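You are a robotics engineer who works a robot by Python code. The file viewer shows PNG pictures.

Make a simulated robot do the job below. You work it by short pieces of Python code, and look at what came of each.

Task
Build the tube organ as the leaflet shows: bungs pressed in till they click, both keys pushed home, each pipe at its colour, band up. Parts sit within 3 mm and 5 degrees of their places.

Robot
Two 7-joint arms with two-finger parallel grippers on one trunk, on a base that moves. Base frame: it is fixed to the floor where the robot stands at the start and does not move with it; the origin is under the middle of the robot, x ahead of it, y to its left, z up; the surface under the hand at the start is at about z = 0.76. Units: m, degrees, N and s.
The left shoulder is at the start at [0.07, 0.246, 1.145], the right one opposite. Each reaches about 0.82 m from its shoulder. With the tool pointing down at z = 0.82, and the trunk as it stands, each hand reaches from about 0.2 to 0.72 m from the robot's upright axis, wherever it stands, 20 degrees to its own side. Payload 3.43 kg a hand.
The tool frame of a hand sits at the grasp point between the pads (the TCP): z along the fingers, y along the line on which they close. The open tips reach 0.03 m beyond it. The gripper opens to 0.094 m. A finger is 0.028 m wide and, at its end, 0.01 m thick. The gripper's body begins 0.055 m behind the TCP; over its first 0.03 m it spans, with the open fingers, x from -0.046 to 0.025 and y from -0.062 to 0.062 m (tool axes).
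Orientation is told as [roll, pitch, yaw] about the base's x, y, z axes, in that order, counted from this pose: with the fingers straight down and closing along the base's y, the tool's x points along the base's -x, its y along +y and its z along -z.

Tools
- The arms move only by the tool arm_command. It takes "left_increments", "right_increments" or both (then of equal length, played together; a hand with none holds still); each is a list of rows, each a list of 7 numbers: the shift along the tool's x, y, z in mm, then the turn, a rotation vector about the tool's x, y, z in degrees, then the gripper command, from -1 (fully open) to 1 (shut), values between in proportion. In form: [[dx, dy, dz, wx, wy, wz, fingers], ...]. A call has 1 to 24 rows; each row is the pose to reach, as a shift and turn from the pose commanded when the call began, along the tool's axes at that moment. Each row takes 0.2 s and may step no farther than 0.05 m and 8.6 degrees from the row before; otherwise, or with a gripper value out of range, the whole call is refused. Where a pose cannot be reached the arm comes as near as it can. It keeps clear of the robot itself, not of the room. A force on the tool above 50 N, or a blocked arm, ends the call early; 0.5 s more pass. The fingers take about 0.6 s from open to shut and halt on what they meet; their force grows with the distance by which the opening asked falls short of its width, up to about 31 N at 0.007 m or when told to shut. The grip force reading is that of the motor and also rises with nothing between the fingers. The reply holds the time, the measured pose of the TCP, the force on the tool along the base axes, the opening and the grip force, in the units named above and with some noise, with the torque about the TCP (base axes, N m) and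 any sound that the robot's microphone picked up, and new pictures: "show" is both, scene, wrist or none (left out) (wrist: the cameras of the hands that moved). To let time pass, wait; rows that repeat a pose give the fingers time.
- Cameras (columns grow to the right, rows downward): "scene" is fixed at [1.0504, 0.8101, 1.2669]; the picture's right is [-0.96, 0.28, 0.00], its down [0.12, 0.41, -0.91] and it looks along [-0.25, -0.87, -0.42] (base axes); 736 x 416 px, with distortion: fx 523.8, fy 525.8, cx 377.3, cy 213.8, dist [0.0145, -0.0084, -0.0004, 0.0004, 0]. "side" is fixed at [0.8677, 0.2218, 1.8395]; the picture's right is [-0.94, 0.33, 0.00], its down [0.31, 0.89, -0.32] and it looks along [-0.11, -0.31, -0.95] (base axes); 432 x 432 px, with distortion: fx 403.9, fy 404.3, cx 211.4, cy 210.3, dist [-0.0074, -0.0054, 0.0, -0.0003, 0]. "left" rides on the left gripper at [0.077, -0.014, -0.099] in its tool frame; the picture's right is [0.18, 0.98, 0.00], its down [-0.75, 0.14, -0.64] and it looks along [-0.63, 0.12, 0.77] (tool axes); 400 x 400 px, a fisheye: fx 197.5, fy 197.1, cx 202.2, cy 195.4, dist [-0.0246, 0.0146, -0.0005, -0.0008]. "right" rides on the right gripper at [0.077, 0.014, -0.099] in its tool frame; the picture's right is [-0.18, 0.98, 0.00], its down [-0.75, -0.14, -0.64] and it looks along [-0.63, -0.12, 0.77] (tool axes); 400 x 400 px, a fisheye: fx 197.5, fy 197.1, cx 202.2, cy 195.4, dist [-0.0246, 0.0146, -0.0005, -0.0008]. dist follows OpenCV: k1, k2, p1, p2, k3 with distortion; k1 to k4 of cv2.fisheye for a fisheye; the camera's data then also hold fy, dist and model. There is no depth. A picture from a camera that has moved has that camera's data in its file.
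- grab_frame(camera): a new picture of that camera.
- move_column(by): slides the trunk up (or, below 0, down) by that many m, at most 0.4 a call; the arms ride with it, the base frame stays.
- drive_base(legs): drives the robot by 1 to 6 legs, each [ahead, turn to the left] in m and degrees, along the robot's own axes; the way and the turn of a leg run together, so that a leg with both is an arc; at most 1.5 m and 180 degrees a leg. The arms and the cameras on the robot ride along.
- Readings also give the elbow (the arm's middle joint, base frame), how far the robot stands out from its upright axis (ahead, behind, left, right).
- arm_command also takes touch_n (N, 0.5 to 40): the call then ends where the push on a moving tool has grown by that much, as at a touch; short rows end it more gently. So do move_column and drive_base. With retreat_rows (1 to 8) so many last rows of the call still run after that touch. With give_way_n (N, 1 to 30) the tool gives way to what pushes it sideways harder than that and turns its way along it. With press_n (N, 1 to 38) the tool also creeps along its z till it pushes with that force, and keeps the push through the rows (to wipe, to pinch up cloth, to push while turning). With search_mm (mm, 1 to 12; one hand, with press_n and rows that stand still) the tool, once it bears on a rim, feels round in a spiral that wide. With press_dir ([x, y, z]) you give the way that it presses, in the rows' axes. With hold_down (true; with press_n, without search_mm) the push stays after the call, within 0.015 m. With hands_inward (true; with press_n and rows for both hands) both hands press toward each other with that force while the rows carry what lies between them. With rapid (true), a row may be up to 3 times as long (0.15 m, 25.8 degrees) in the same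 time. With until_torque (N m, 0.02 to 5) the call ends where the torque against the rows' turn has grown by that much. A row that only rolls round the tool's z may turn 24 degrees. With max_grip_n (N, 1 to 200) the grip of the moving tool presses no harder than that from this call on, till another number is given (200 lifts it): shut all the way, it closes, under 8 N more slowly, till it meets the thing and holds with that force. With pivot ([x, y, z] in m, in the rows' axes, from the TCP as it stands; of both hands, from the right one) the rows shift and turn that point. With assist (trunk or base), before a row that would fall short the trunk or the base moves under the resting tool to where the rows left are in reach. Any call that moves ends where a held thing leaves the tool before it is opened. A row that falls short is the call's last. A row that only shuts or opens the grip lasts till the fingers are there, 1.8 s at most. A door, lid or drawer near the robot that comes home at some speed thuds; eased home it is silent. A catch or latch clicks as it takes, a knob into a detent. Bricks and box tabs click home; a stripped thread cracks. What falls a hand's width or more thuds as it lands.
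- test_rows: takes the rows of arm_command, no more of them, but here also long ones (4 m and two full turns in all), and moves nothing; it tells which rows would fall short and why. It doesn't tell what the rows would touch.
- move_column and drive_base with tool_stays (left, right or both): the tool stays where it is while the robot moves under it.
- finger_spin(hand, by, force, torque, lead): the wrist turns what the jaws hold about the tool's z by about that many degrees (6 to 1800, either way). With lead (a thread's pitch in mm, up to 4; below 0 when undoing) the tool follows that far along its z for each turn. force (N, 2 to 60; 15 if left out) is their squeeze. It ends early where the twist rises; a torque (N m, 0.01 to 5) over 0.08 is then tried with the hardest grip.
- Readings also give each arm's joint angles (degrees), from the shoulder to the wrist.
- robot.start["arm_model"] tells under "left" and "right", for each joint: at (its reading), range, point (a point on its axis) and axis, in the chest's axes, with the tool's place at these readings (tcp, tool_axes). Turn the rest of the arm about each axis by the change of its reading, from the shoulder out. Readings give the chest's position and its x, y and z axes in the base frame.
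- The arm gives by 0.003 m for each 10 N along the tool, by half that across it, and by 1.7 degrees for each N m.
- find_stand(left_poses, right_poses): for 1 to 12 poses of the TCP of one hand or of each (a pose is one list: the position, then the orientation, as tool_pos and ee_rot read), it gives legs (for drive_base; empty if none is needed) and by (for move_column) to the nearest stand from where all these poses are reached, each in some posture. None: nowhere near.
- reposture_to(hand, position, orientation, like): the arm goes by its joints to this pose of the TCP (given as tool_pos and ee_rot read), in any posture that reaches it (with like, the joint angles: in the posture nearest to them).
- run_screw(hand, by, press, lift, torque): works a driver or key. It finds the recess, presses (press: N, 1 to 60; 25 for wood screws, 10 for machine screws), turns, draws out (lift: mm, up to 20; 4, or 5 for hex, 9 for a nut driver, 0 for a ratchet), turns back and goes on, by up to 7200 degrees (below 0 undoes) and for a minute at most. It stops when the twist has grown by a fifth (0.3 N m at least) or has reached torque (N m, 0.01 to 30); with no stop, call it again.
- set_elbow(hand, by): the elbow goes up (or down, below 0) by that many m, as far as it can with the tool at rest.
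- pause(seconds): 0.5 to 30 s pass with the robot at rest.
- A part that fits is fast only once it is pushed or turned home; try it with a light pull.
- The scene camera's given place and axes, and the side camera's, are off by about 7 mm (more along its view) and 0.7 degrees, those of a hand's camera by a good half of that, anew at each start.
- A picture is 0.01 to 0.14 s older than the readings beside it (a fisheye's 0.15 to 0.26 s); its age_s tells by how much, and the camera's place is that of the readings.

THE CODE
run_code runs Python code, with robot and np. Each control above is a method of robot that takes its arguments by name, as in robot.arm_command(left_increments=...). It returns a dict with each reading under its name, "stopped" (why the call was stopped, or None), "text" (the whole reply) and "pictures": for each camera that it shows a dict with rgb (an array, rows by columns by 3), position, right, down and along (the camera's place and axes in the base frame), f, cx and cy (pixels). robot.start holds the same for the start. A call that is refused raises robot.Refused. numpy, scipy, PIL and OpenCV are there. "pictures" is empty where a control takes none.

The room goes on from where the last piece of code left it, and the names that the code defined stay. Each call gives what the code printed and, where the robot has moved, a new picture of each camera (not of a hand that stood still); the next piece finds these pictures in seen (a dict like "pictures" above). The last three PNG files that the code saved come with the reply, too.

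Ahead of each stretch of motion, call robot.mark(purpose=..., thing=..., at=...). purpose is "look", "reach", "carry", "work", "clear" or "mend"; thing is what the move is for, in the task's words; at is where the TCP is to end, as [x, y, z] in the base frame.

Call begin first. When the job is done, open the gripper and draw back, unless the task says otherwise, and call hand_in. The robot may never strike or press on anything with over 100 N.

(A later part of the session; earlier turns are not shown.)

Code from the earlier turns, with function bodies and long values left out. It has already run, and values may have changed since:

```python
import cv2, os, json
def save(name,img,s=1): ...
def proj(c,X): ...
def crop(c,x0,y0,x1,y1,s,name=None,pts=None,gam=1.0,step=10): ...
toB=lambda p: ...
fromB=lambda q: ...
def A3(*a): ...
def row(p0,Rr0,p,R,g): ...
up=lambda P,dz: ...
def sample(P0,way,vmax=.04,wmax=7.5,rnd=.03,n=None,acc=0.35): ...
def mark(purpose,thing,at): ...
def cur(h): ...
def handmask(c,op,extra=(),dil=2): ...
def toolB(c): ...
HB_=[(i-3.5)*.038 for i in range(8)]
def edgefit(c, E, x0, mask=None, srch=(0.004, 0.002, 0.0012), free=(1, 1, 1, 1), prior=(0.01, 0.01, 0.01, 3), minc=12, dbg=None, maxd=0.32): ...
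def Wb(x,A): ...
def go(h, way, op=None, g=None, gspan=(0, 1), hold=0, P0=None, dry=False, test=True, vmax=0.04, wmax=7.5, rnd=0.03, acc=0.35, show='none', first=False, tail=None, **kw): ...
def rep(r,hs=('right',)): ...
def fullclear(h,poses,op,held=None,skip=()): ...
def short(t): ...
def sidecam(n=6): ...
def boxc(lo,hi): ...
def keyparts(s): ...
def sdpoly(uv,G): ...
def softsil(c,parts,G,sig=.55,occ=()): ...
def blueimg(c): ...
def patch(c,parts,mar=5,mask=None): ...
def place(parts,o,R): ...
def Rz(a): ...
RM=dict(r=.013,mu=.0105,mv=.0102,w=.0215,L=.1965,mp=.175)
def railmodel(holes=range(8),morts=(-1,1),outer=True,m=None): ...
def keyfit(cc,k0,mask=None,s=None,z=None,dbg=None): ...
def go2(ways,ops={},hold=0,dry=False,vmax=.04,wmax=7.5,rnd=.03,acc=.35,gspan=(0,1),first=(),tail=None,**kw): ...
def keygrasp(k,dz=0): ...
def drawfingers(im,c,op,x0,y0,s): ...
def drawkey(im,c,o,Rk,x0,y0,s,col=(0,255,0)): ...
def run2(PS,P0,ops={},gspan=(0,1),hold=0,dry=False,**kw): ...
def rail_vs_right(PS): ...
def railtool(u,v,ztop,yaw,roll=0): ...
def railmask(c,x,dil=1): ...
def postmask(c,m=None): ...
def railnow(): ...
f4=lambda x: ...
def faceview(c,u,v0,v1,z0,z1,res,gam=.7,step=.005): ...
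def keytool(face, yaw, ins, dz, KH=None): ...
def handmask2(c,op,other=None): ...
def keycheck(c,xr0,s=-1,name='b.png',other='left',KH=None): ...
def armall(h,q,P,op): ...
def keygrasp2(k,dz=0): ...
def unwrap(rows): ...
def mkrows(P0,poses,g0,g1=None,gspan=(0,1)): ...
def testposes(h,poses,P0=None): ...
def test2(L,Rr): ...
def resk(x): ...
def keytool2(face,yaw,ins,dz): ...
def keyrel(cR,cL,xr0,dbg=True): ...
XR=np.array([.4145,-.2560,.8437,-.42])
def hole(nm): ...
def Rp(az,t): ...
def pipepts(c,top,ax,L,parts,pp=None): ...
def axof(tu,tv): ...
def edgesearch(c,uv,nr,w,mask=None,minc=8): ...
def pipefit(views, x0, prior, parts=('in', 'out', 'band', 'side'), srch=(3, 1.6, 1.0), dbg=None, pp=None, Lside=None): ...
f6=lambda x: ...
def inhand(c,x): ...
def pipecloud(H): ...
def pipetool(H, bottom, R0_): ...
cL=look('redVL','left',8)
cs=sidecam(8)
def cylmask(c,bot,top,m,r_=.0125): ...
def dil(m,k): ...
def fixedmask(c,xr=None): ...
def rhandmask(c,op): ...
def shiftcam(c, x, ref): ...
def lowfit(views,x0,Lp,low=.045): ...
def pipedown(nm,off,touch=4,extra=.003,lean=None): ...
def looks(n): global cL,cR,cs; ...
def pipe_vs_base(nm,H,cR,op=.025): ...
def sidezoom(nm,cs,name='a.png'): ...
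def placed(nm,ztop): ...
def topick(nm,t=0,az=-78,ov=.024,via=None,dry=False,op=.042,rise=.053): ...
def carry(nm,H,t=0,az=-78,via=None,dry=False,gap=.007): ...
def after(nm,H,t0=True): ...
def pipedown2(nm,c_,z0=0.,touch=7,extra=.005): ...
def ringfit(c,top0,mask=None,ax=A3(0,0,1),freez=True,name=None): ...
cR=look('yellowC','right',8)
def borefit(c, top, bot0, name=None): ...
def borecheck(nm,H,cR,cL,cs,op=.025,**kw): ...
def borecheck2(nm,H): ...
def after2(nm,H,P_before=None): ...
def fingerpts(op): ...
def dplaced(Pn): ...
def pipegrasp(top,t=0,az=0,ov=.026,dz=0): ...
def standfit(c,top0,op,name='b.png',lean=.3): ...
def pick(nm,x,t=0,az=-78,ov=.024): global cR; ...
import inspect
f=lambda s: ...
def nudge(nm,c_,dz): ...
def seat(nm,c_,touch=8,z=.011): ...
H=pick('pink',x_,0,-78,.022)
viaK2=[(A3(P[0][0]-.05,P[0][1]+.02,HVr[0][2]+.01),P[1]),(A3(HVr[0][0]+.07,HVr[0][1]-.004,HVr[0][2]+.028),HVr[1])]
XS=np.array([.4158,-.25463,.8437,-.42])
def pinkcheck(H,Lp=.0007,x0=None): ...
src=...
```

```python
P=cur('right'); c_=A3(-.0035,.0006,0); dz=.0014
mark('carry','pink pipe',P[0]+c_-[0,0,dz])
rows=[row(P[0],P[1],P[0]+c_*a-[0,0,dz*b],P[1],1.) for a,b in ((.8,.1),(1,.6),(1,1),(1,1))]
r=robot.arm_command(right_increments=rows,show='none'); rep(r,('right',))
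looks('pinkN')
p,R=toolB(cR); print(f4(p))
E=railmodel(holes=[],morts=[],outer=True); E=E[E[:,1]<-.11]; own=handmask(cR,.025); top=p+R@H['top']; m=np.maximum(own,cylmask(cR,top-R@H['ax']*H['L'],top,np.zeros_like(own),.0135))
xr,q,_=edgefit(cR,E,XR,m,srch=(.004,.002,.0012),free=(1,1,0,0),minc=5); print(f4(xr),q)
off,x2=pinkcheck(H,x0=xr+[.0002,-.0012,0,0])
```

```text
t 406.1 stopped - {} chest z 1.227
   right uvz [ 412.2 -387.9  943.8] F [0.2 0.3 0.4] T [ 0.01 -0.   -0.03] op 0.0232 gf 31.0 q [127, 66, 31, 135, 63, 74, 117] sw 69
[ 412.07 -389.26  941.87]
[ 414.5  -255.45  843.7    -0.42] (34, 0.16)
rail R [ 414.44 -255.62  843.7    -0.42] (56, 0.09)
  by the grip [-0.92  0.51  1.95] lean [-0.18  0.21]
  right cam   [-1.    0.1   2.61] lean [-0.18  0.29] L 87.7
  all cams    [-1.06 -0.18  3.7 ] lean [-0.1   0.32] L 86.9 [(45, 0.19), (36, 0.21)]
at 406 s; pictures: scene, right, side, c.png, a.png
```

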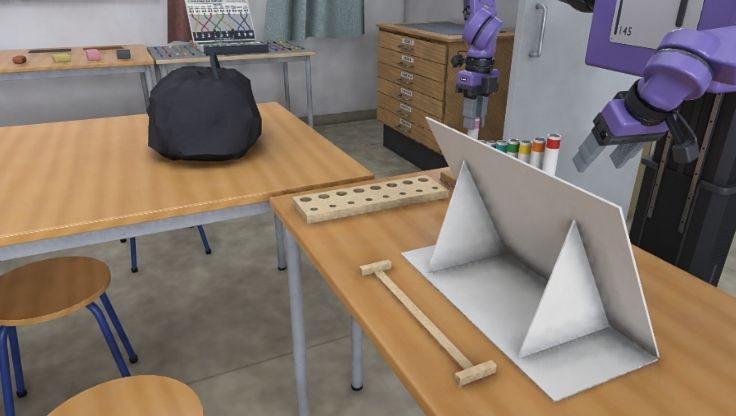

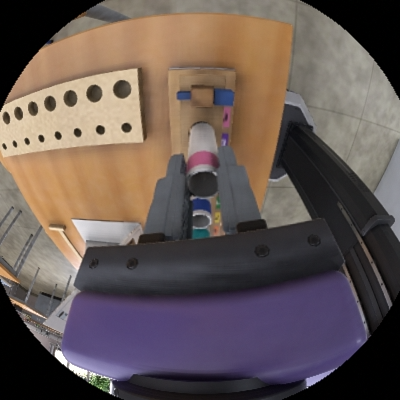

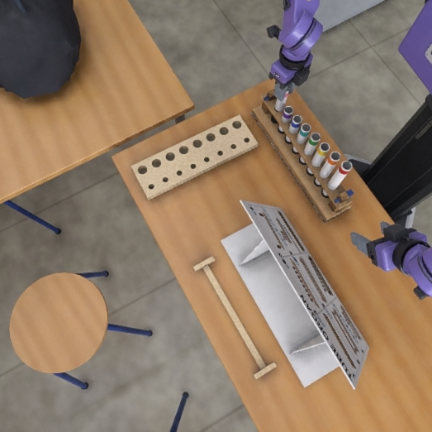

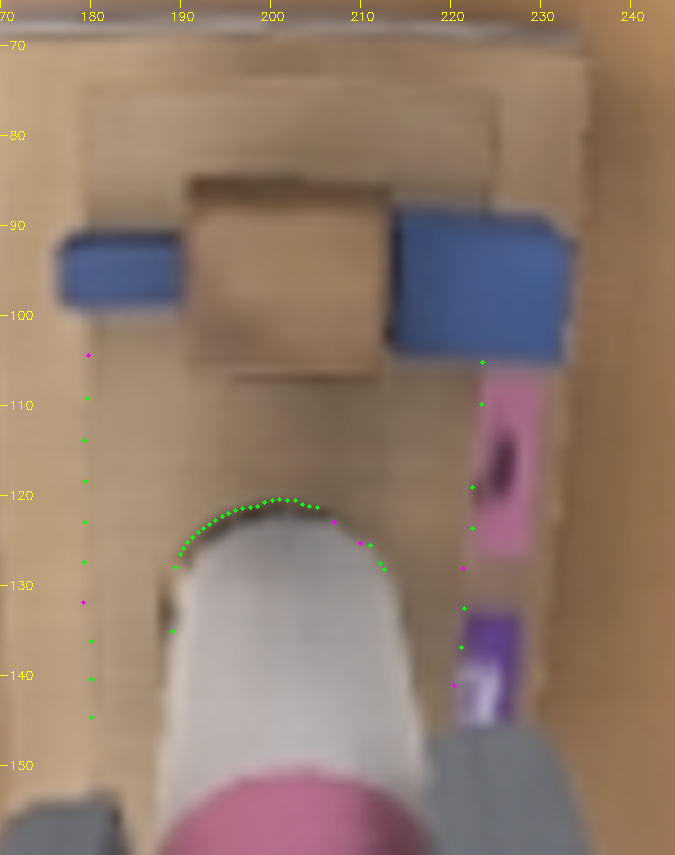

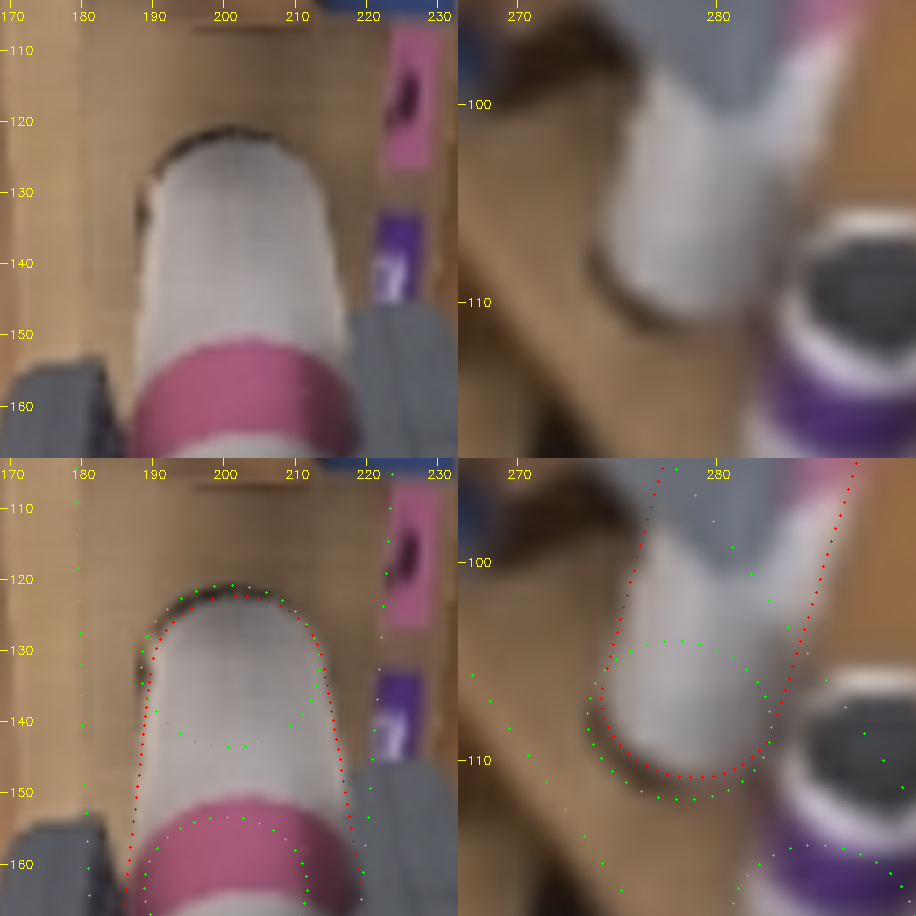

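```python
H=inhand(cR,np.r_[toolB(cR)[0]+toolB(cR)[1]@H['top'],x2[3],x2[4],.0875])
r=pipedown('pink',np.array([-.0007,.0001,.003]),touch=13,extra=.007)
r=robot.pause(seconds=.5); rep(r,('right',)); looks('pinkD'); sidezoom('pink',cs)
p,R=toolB(cR); print('foot below rail top',f4(p+R@(H['top']-H['ax']*H['L'])-hole('pink')))
```

```text
t 408.0 stopped stopped in row 7 (right hand): the force on the tool changed by as much as was asked; the commanded pose now l {} chest z 1.2269
   right uvz [ 413.5 -388.2  939.5] F [0.  0.1 1.6] T [ 0.13 -0.    0.  ] op 0.0232 gf 30.9 q [127, 66, 31, 135, 63, 74, 117] sw 69
travel [ 1.97 -0.86 -2.06] of 54.7 | left to go 52.6
t 408.5 stopped - {'right_mean force': [0.5, 0.1, 0.2]} chest z 1.2272
   right uvz [ 413.1 -388.2  939.5] F [0.2 0.8 0.5] T [ 0.04 -0.01 -0.01] op 0.0232 gf 31.1 q [127, 66, 31, 135, 63, 74, 117] sw 69
foot below rail top [-0.12  1.13 -0.71]
at 409 s; pictures: scene, right, side, a.png
```

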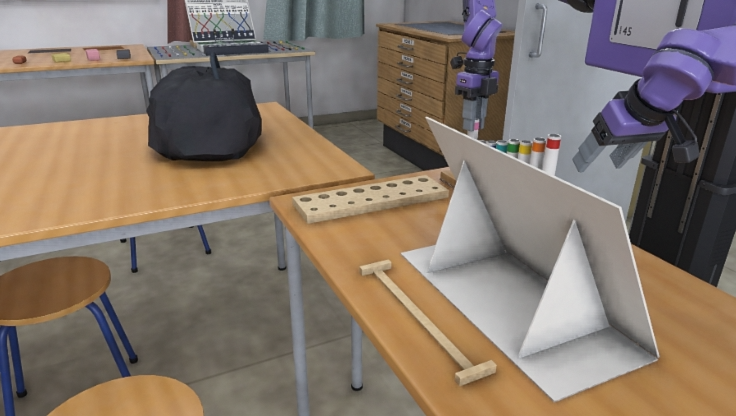

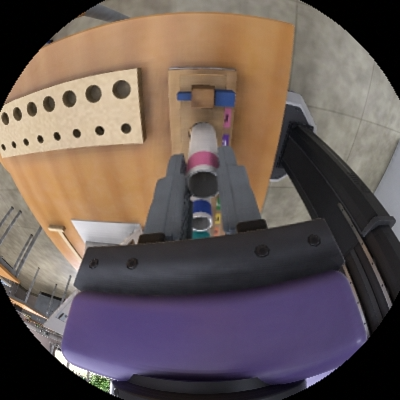

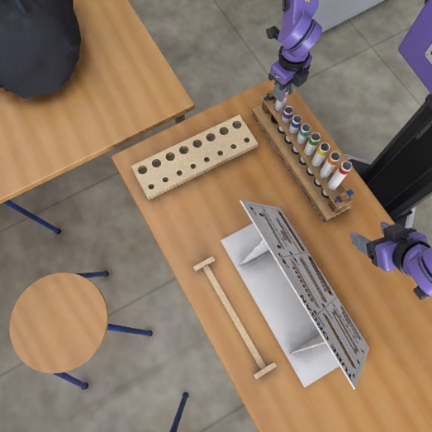

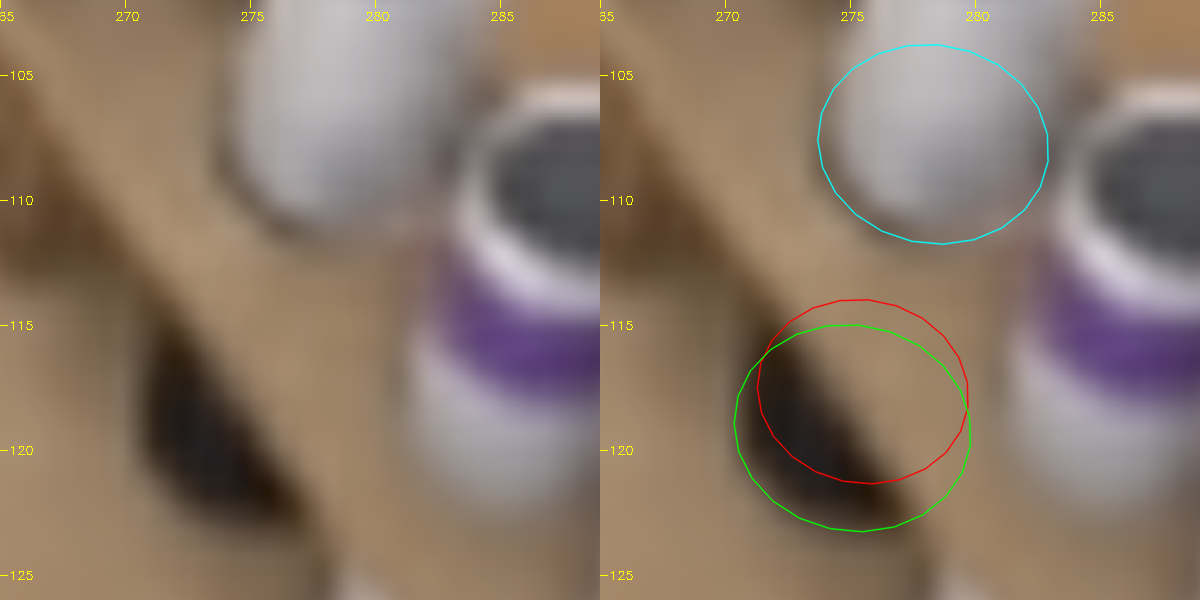

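```python
def pinkmeas():
    p,R=toolB(cR)
    E=railmodel(holes=[],morts=[],outer=True); E=E[E[:,1]<-.11]; own=handmask(cR,.025); top=p+R@H['top']; m=np.maximum(own,cylmask(cR,top-R@H['ax']*H['L'],top,np.zeros_like(own),.0135))
    xr,q,_=edgefit(cR,E,XR,m,srch=(.004,.002,.0012),free=(1,1,0,0),minc=5); print(f4(xr),q)
    return pinkcheck(H,x0=xr+[.0001,-.0008,0,0])
off,x2=pinkmeas()
```

```text
[ 414.93 -255.7   843.7    -0.42] (30, 0.25)
rail R [ 414.72 -255.64  843.7    -0.42] (63, 0.14)
  by the grip [-0.34  0.77 -0.71] lean [-0.08  0.15]
  right cam   [-1.21  0.29 -0.09] lean [0.4 0.3] L 87.5
  all cams    [-1.44  0.3   0.6 ] lean [0.54 0.27] L 87.0 [(43, 0.21), (32, 0.33)]
at 409 s; pictures: c.png, a.png
```

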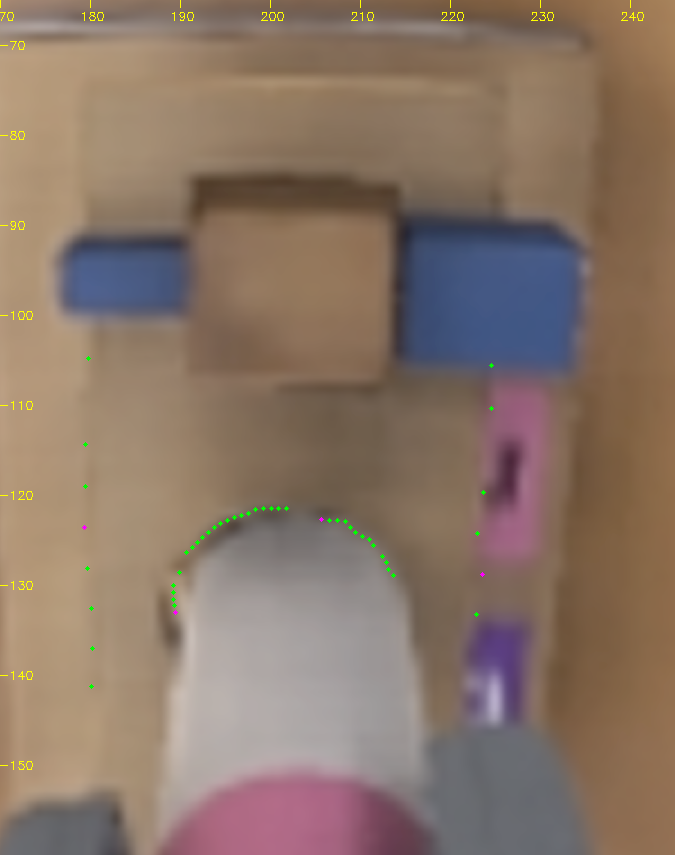

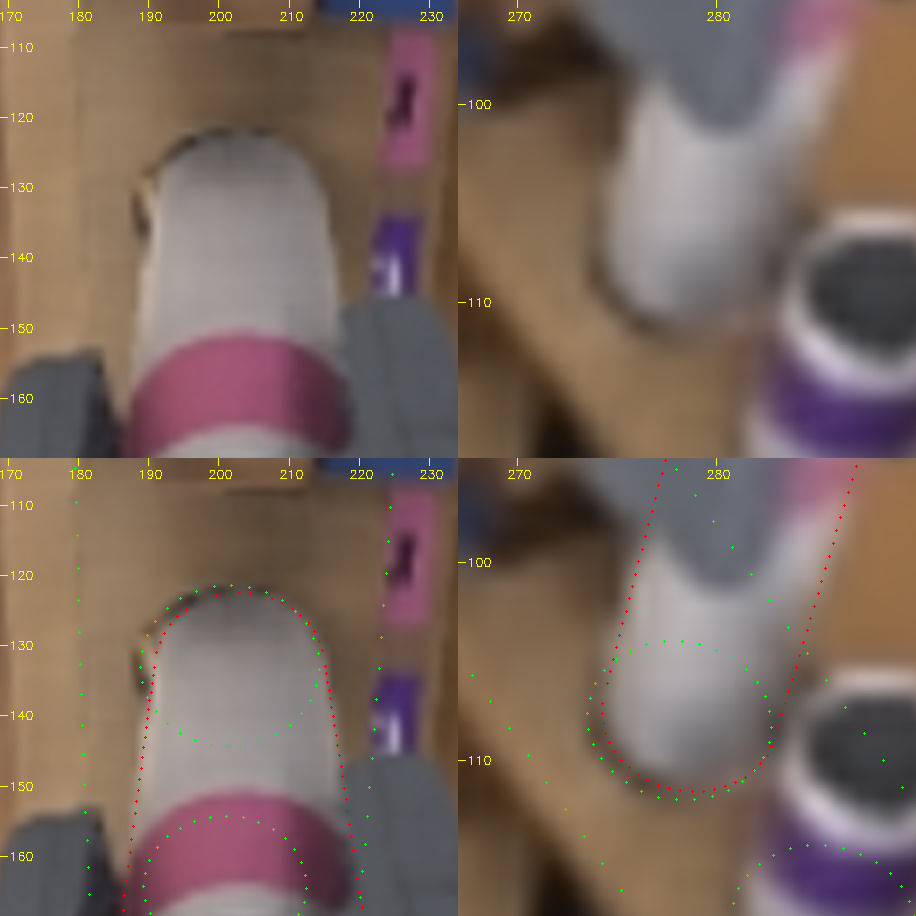

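```python
P=cur('right'); c_=A3(.0015,-.0002,0)
mark('mend','pink pipe',P[0]+c_+[0,0,.0015])
rows=[row(P[0],P[1],P[0]+c_*a+[0,0,z],P[1],1.) for a,z in ((0,.0022),(1,.0025),(1,.0015),(1,.0015))]
r=robot.arm_command(right_increments=rows,show='none'); rep(r,('right',))
looks('pinkN2'); off,x2=pinkmeas()
```

```text
t 409.5 stopped - {} chest z 1.2272
   right uvz [ 415.2 -387.6  941.8] F [ 0.3 -0.1 -0.4] T [-0.01  0.02 -0.04] op 0.0232 gf 31.1 q [127, 65, 32, 134, 63, 74, 117] sw 69
[ 415.11 -256.79  843.7    -0.42] (34, 0.24)
rail R [ 415.06 -256.72  843.7    -0.42] (66, 0.16)
  by the grip [0.64 1.12 1.5 ] lean [-0.14  0.21]
  right cam   [-0.24  0.52  2.17] lean [0.33 0.42] L 87.5
  all cams    [-0.32  0.08  3.18] lean [0.37 0.46] L 86.8 [(45, 0.17), (37, 0.21)]
at 409 s; pictures: scene, side, c.png, a.png
```

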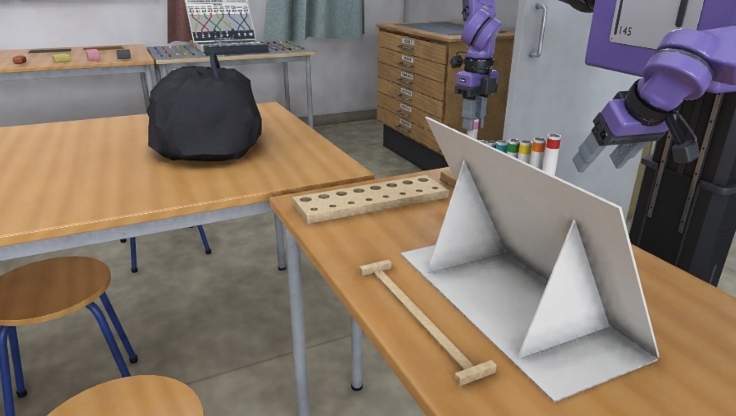

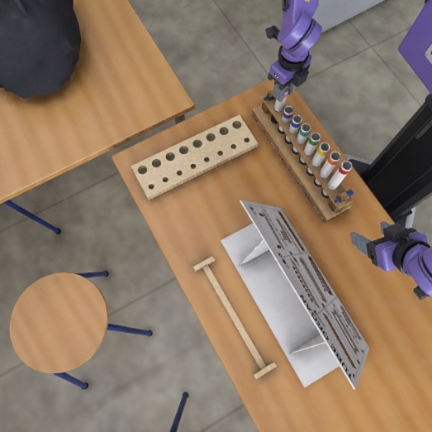

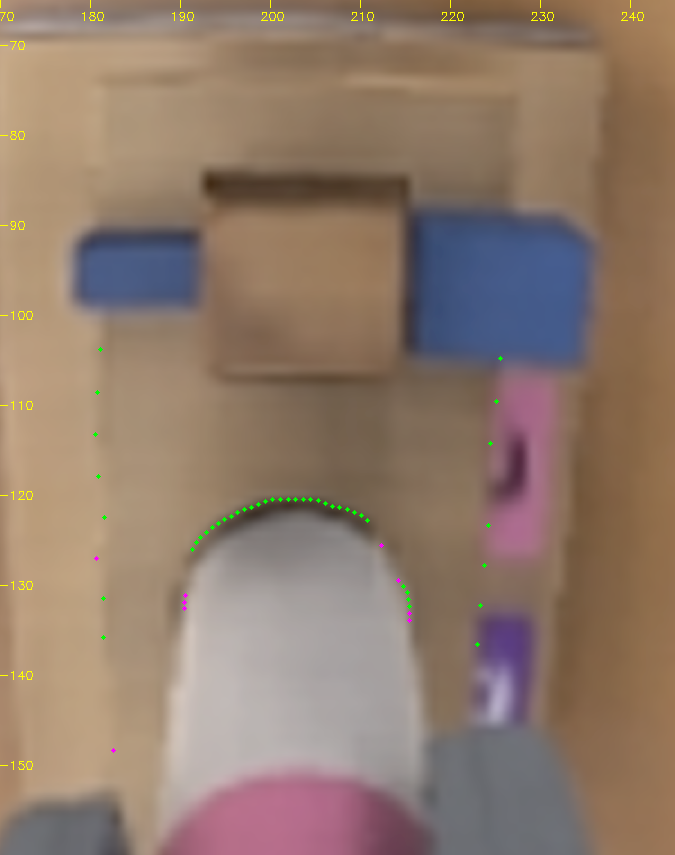

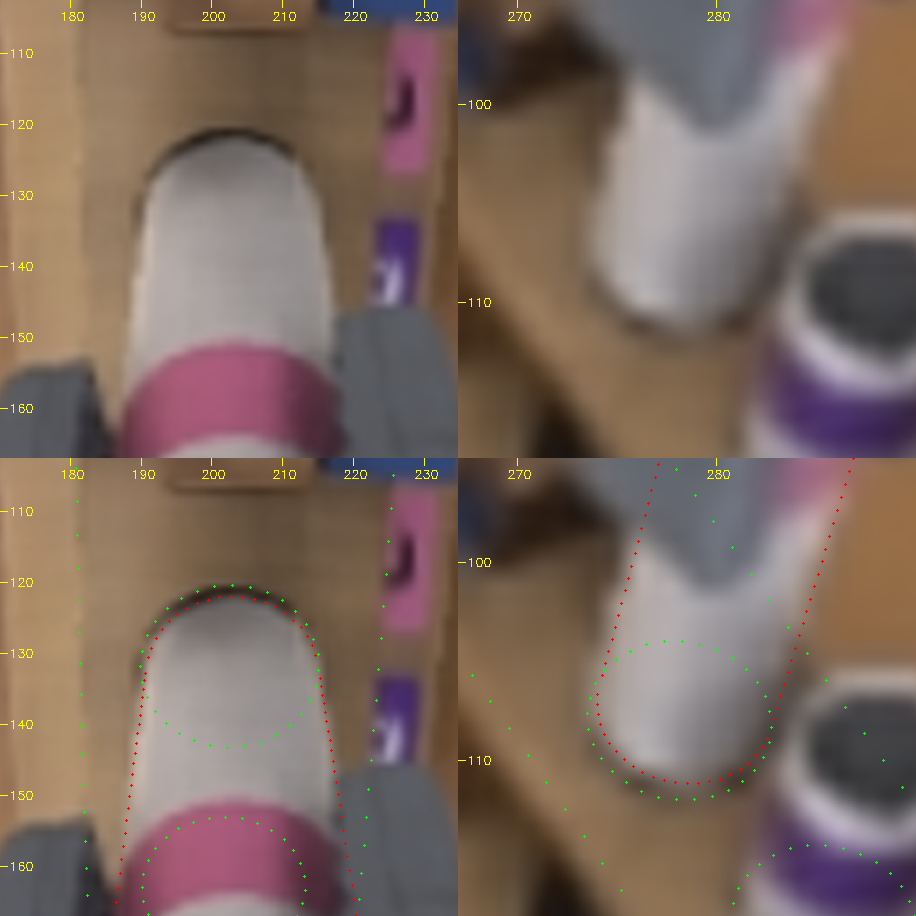

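```python
H=inhand(cR,np.r_[toolB(cR)[0]+toolB(cR)[1]@H['top'],x2[3],x2[4],.0875])
r=pipedown('pink',np.array([-.0003,.0005,.0022]),touch=13,extra=.007)
r=robot.pause(seconds=.5); rep(r,('right',)); looks('pinkD'); sidezoom('pink',cs)
p,R=toolB(cR); print('foot below rail top',f4(p+R@(H['top']-H['ax']*H['L'])-hole('pink')))
```

```text
t 411.3 stopped stopped in row 7 (right hand): the force on the tool changed by as much as was asked; the commanded pose now l {} chest z 1.2269
   right uvz [ 415.1 -389.7  939.2] F [0.3 2.1 1.2] T [0.09 0.03 0.  ] op 0.0231 gf 31.0 q [126, 65, 32, 134, 63, 74, 116] sw 69
travel [ 1.62 -0.   -2.6 ] of 53.9 | left to go 51.3
t 411.8 stopped - {'right_mean force': [-0.4, 0.2, 0.4]} chest z 1.2272
   right uvz [ 414.9 -389.6  939.2] F [-0.6  0.8 -0.3] T [0.01 0.01 0.03] op 0.0231 gf 30.8 q [126, 65, 32, 134, 63, 74, 117] sw 69
foot below rail top [ 1.36 -1.51 -0.99]
at 412 s; pictures: scene, side, a.png
```

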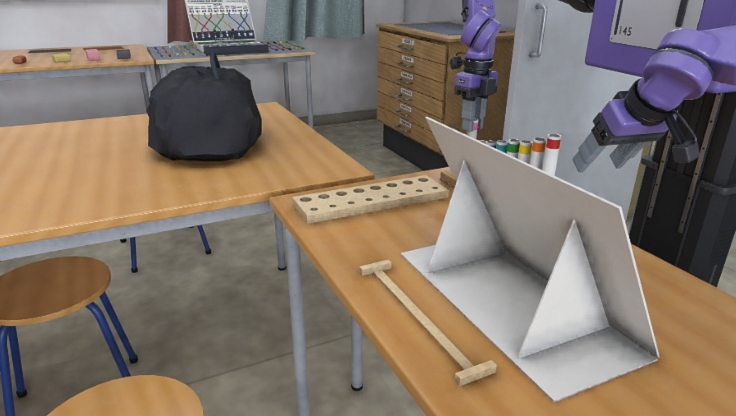

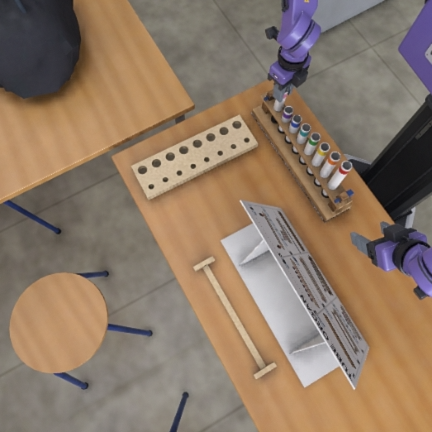

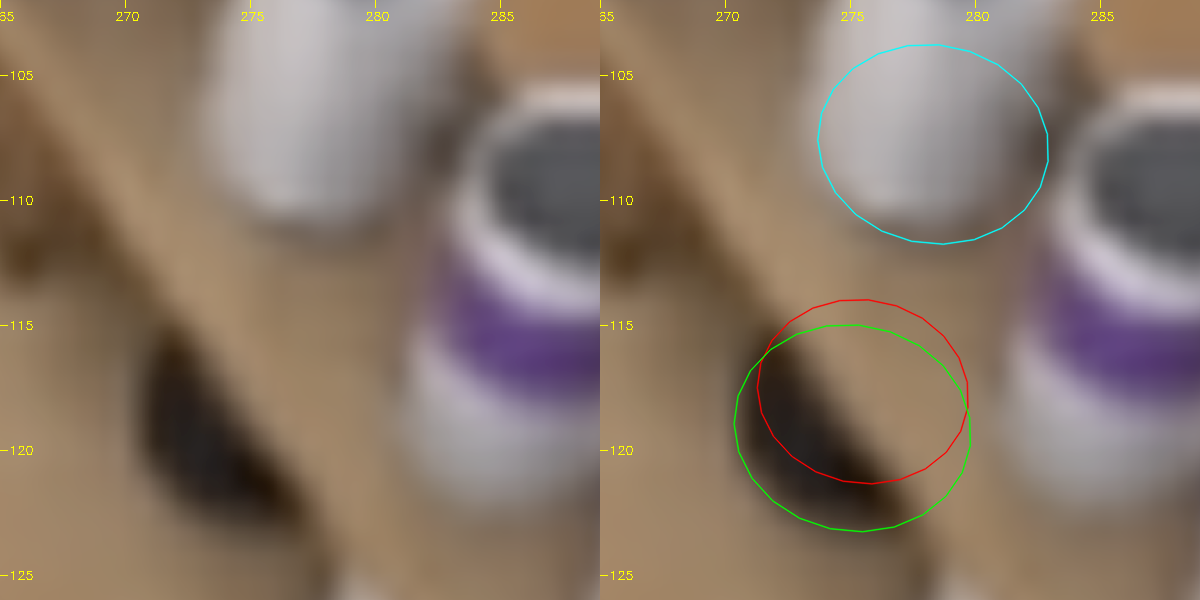

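```python
off,x2=pinkmeas()
```

```text
[ 415.48 -256.58  843.7    -0.42] (30, 0.28)
rail R [ 415.87 -258.24  843.7    -0.42] (74, 0.22)
  by the grip [-0.01  0.73 -0.99] lean [0.46 0.53]
  right cam   [ 0.17 -0.46 -0.2 ] lean [0.39 1.22] L 87.6
  all cams    [ 0.19 -1.28  1.08] lean [0.46 1.3 ] L 86.8 [(45, 0.21), (35, 0.33)]
at 412 s; pictures: c.png, a.png
```

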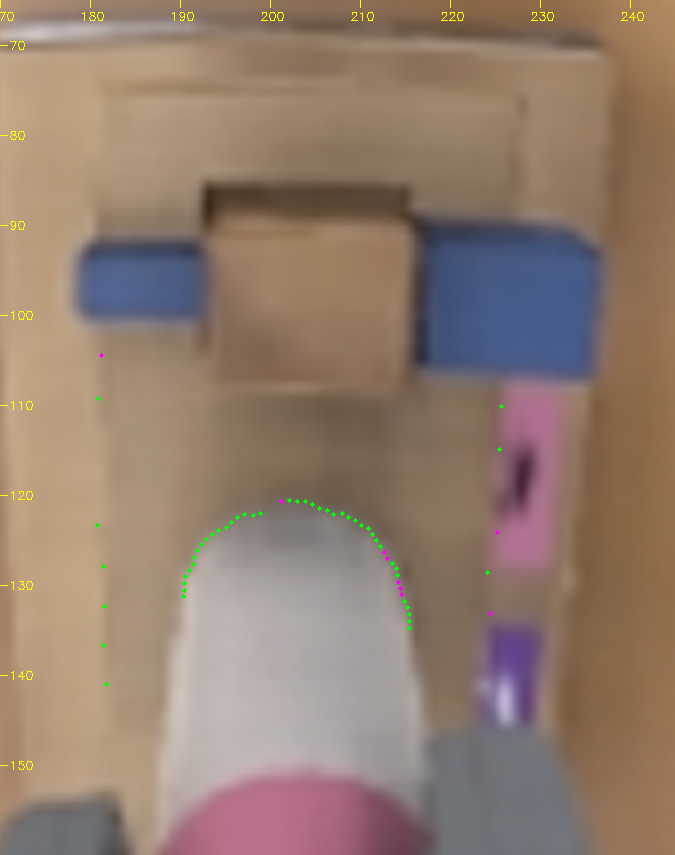

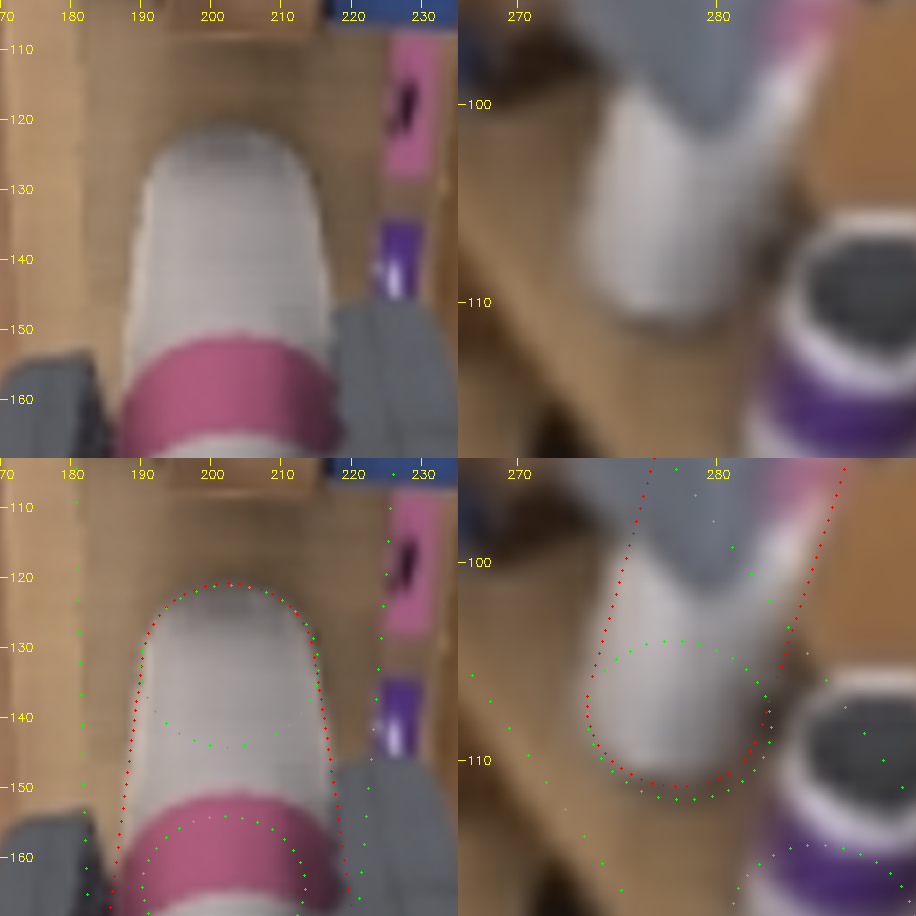

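```python
H=inhand(cR,np.r_[toolB(cR)[0]+toolB(cR)[1]@H['top'],.42,1.22,.0875])
P=toolB(cR); foot=P[0]+P[1]@(H['top']-H['ax']*H['L'])
def upr(z,a=1.):
    T=pipetool(H,foot+[-.0002,.0018,z],P[1]); return row(P[0],P[1],T[0],T[1],1.)
mark('mend','pink pipe',pipetool(H,foot+[-.0002,.0018,.001],P[1])[0])
rows=[row(P[0],P[1],P[0]+[0,0,.0025],P[1],1.),upr(.0032),upr(.002),upr(.001),upr(.001)]
print(np.round(rows,2))
r=robot.arm_command(right_increments=rows,show='none'); rep(r,('right',))
looks('pinkN3'); off,x2=pinkmeas()
```

```text
[[-0.    0.01 -2.5   0.    0.    0.    1.  ]
 [ 0.05  0.94 -3.18  0.66 -1.11 -0.    1.  ]
 [ 0.05  0.94 -1.98  0.66 -1.11 -0.    1.  ]
 [ 0.05  0.94 -0.98  0.66 -1.11 -0.    1.  ]
 [ 0.05  0.94 -0.98  0.66 -1.11 -0.    1.  ]]
t 413.0 stopped - {} chest z 1.2272
   right uvz [ 413.7 -388.7  940.5] F [ 0.1 -0.3 -0.5] T [-0.04 -0.    0.02] op 0.0231 gf 30.9 q [127, 67, 31, 135, 63, 73, 116] sw 70
[ 415.32 -255.57  843.7    -0.42] (34, 0.34)
rail R [ 415.46 -255.42  843.7    -0.42] (77, 0.2)
  by the grip [0.6  1.11 1.25] lean [-0.27 -0.16]
  right cam   [0.64 0.5  1.98] lean [-0.28  0.22] L 87.6
  all cams    [0.65 0.25 2.55] lean [-0.19  0.22] L 87.2 [(44, 0.13), (35, 0.19)]
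at 413 s; pictures: scene, side, c.png, a.png
```

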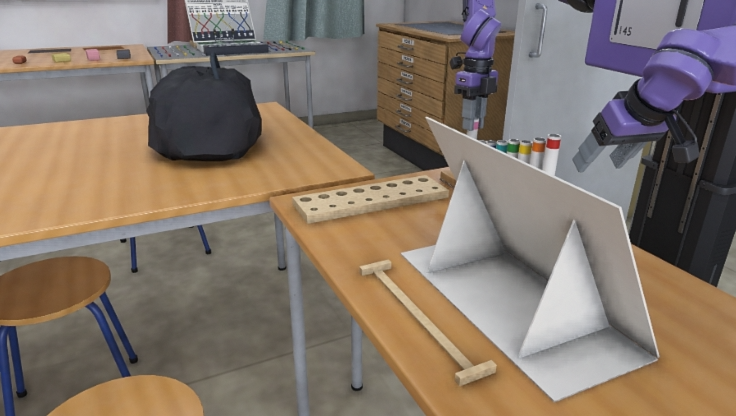

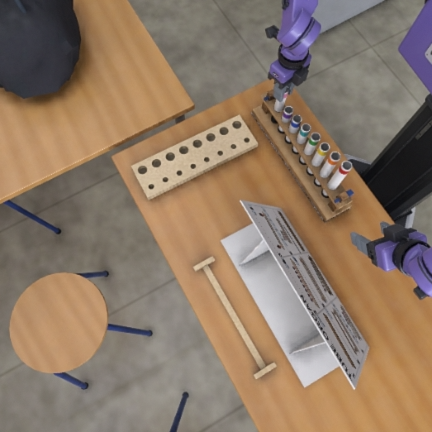

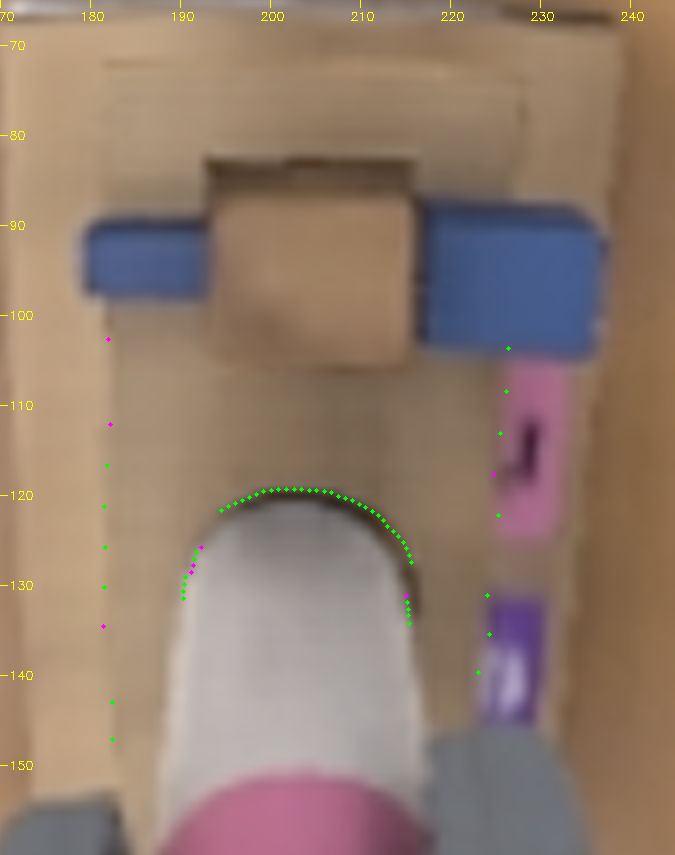

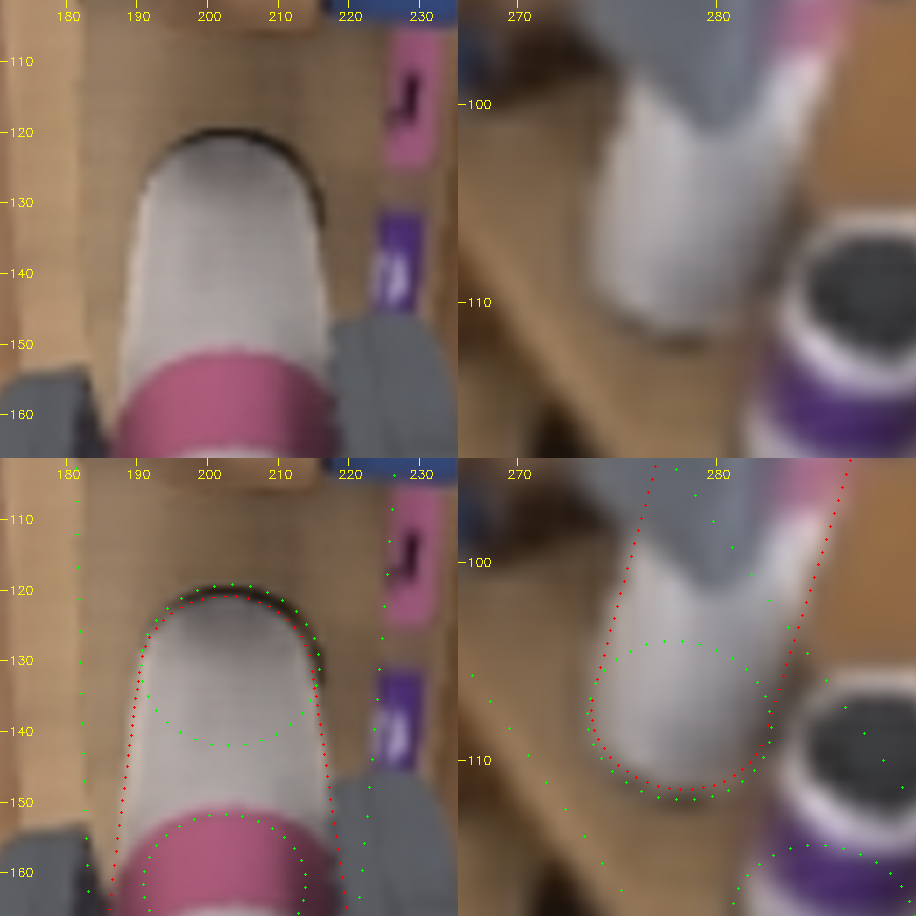

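```python
H=inhand(cR,np.r_[toolB(cR)[0]+toolB(cR)[1]@H['top'],x2[3],x2[4],.0875])
def enter(c_,gap,touch=3):
    P=cur('right'); c_=np.asarray(c_,float); mark('carry','pink pipe',P[0]+c_-[0,0,gap+.0517])
    rows=[row(P[0],P[1],P[0]+c_-[0,0,z],P[1],1.) for z in (0,.0003,gap,gap+.002,gap+.005,gap+.009,gap+.014,gap+.019,gap+.024,gap+.029,gap+.033)]
    r=robot.arm_command(right_increments=rows,touch_n=touch,show='none'); rep(r,('right',)); print('travel',f4(cur('right')[0]-P[0])); return r
r=enter([-.0007,-.0001,0],.0013)
looks('pinkE')
if r['stopped']: off,x2=pinkmeas()
else:
    xr_,x1=pipe_vs_base('pink',H,cR); sidezoom('pink',cs)
```

```text
t 415.8 stopped - {} chest z 1.2272
   right uvz [ 411.8 -388.2  904.7] F [ 0.4  0.  -0.4] T [-0.02  0.03 -0.03] op 0.0231 gf 31.5 q [120, 64, 31, 132, 60, 67, 121] sw 67
travel [ -2.89  -0.86 -35.63]
rail [ 414.21 -256.19  842.87   -0.58] lean [-0.51  0.3 ] top-hole [-0.9   0.91 54.56] at rail [-0.41  0.62] bottom [ -0.11   0.45 -32.93]
at 416 s; pictures: scene, right, side, a.png
```

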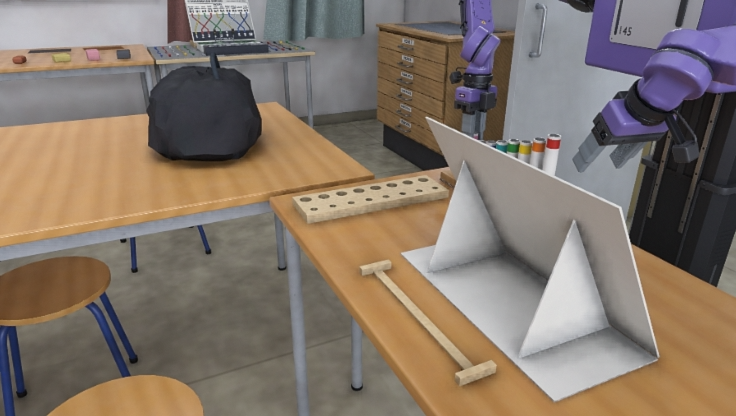

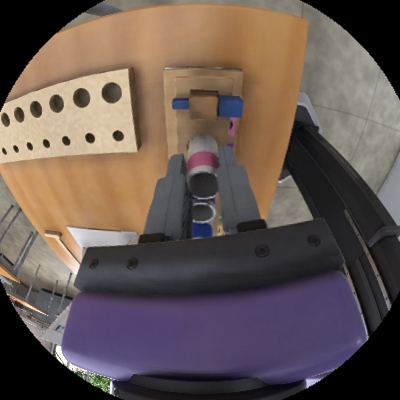

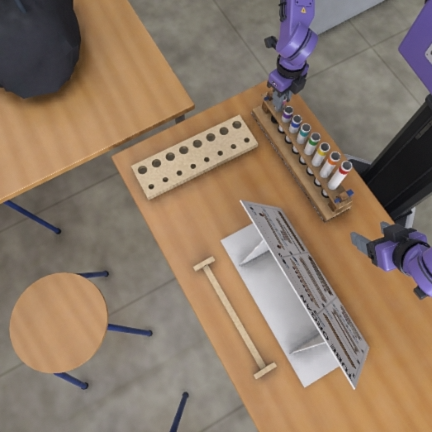

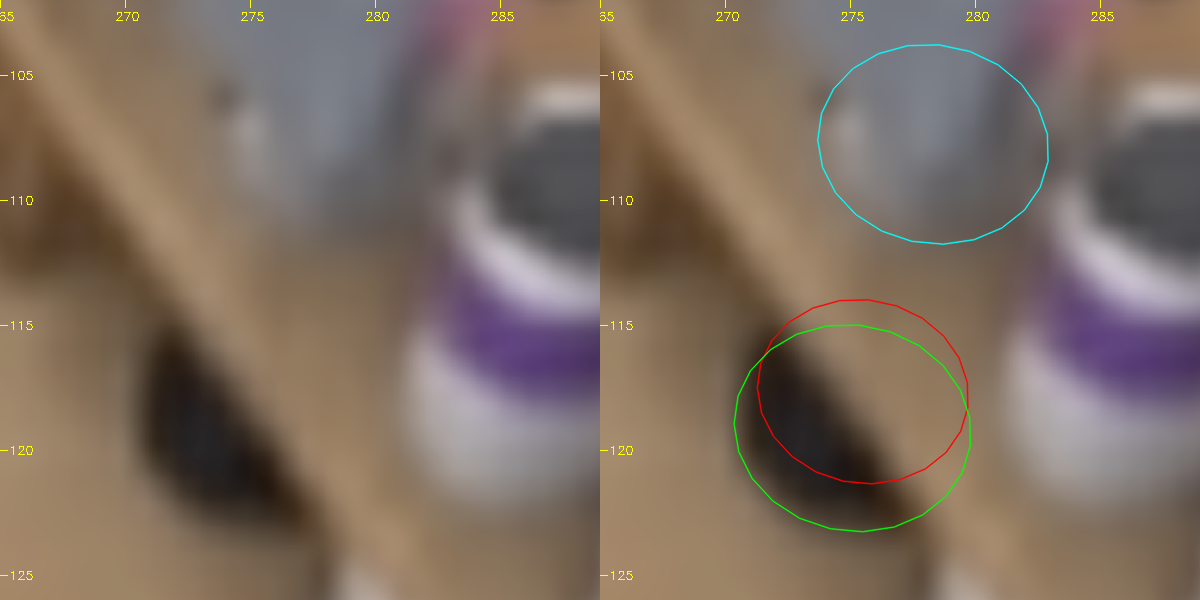

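```python
P=cur('right'); c_=A3(-.0001,-.0005,0); mark('work','pink pipe',P[0]+c_-[0,0,.0187])
rows=[row(P[0],P[1],P[0]+c_-[0,0,z],P[1],1.) for z in (.003,.006,.008,.010,.012,.0145,.017,.0195,.022,.024,.026)]
r=robot.arm_command(right_increments=rows,touch_n=13,show='none'); rep(r,('right',)); print('travel',f4(cur('right')[0]-P[0]))
looks('pinkF'); xr_,x1=pipe_vs_base('pink',H,cR); sidezoom('pink',cs)
```

```text
t 418.4 stopped stopped in row 11 (right hand): the force on the tool changed by as much as was asked; the commanded pose now  {} chest z 1.227
   right uvz [ 413.  -388.1  889.9] F [-0.8 -1.1  0.9] T [-0.08 -0.01  0.  ] op 0.0231 gf 30.9 q [117, 63, 32, 131, 58, 65, 123] sw 66
travel [  1.12   1.11 -16.85]
rail [ 413.81 -256.07  844.04   -0.32] lean [-0.13  0.51] top-hole [-0.3   1.87 36.51] at rail [-0.21  1.55] bottom [ -0.09   1.09 -50.99]
at 418 s; pictures: scene, right, side, a.png
```

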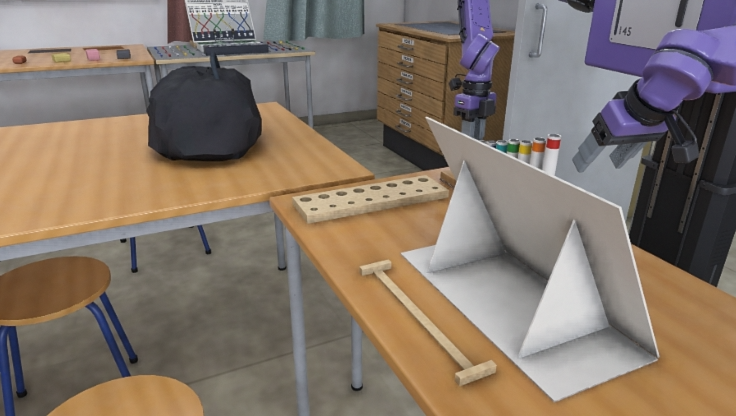

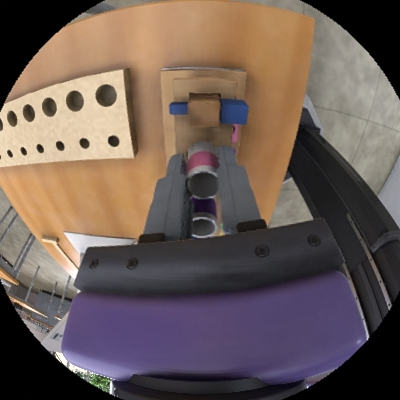

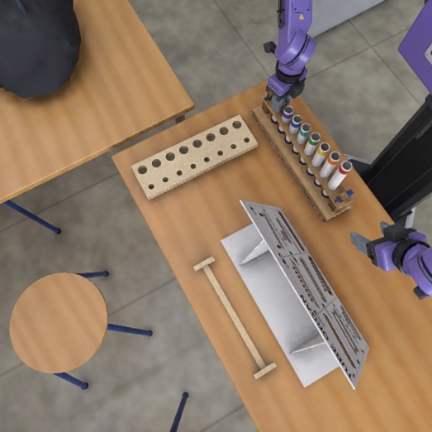

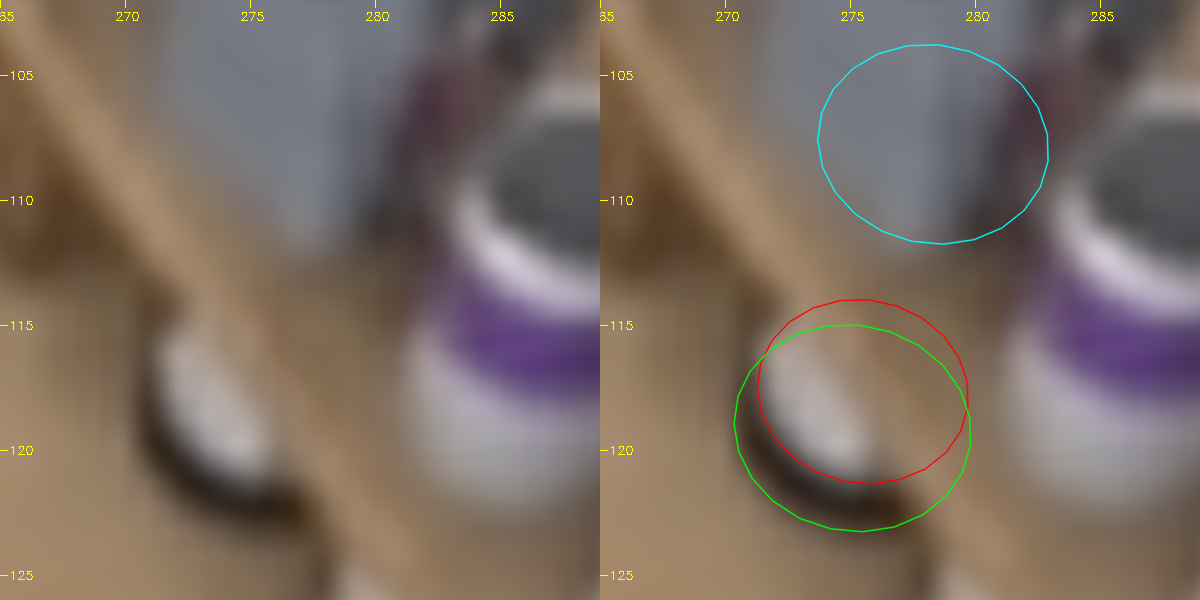

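```python
placed('pink',.880)
P=cur('right'); END=(A3(.485,-.40,1.02),P[1])
way=[up(P,.055),END]
ps=sample(P,way,.035,7.8,[.02],acc=.3); fullclear('right',ps,.036); fullclear('right',ps[3:],.07); print(testposes('right',ps))
mark('clear','pink pipe',END[0])
go('right',way,first=.034,op=.07,gspan=(.5,1.),rnd=[.02],vmax=.035,acc=.3,hold=2)
looks('end')
save('a.png',crop(cs,240,75,370,230,7,gam=.9)); save('b.png',np.hstack([cL['rgb'],cR['rgb']]),2)
```

```text
{'arm': {}, 'hand': {'post0': (19, 0), 'rail': (25, 0), 'key0': (21, 0), 'purple': (8, 0), 'pink': (3, 0)}} end q [133.  61.  39. 123.  78.  82. 101.] sw [67. 69. 68.] err 0.0
{'arm': {}, 'hand': {}} end q [133.  61.  39. 123.  78.  82. 101.] sw [69. 68.] err 0.0
every row is in reach
t 420.8 stopped - {'right_mean force': [0.2, -0.1, 0.2]} chest z 1.2272
   right uvz [ 485.3 -400.5 1020. ] F [-0.4  0.4  0. ] T [-0.03  0.04  0.07] op 0.0703 gf 0.1 q [133, 61, 40, 122, 78, 82, 101] sw 68
      cam-pose [ 485.3 -401.4 1022.1] off aim [ 0.3 -1.4  2.1] [0.31 0.07 0.07]
at 421 s; pictures: scene, right, side, a.png, b.png
```

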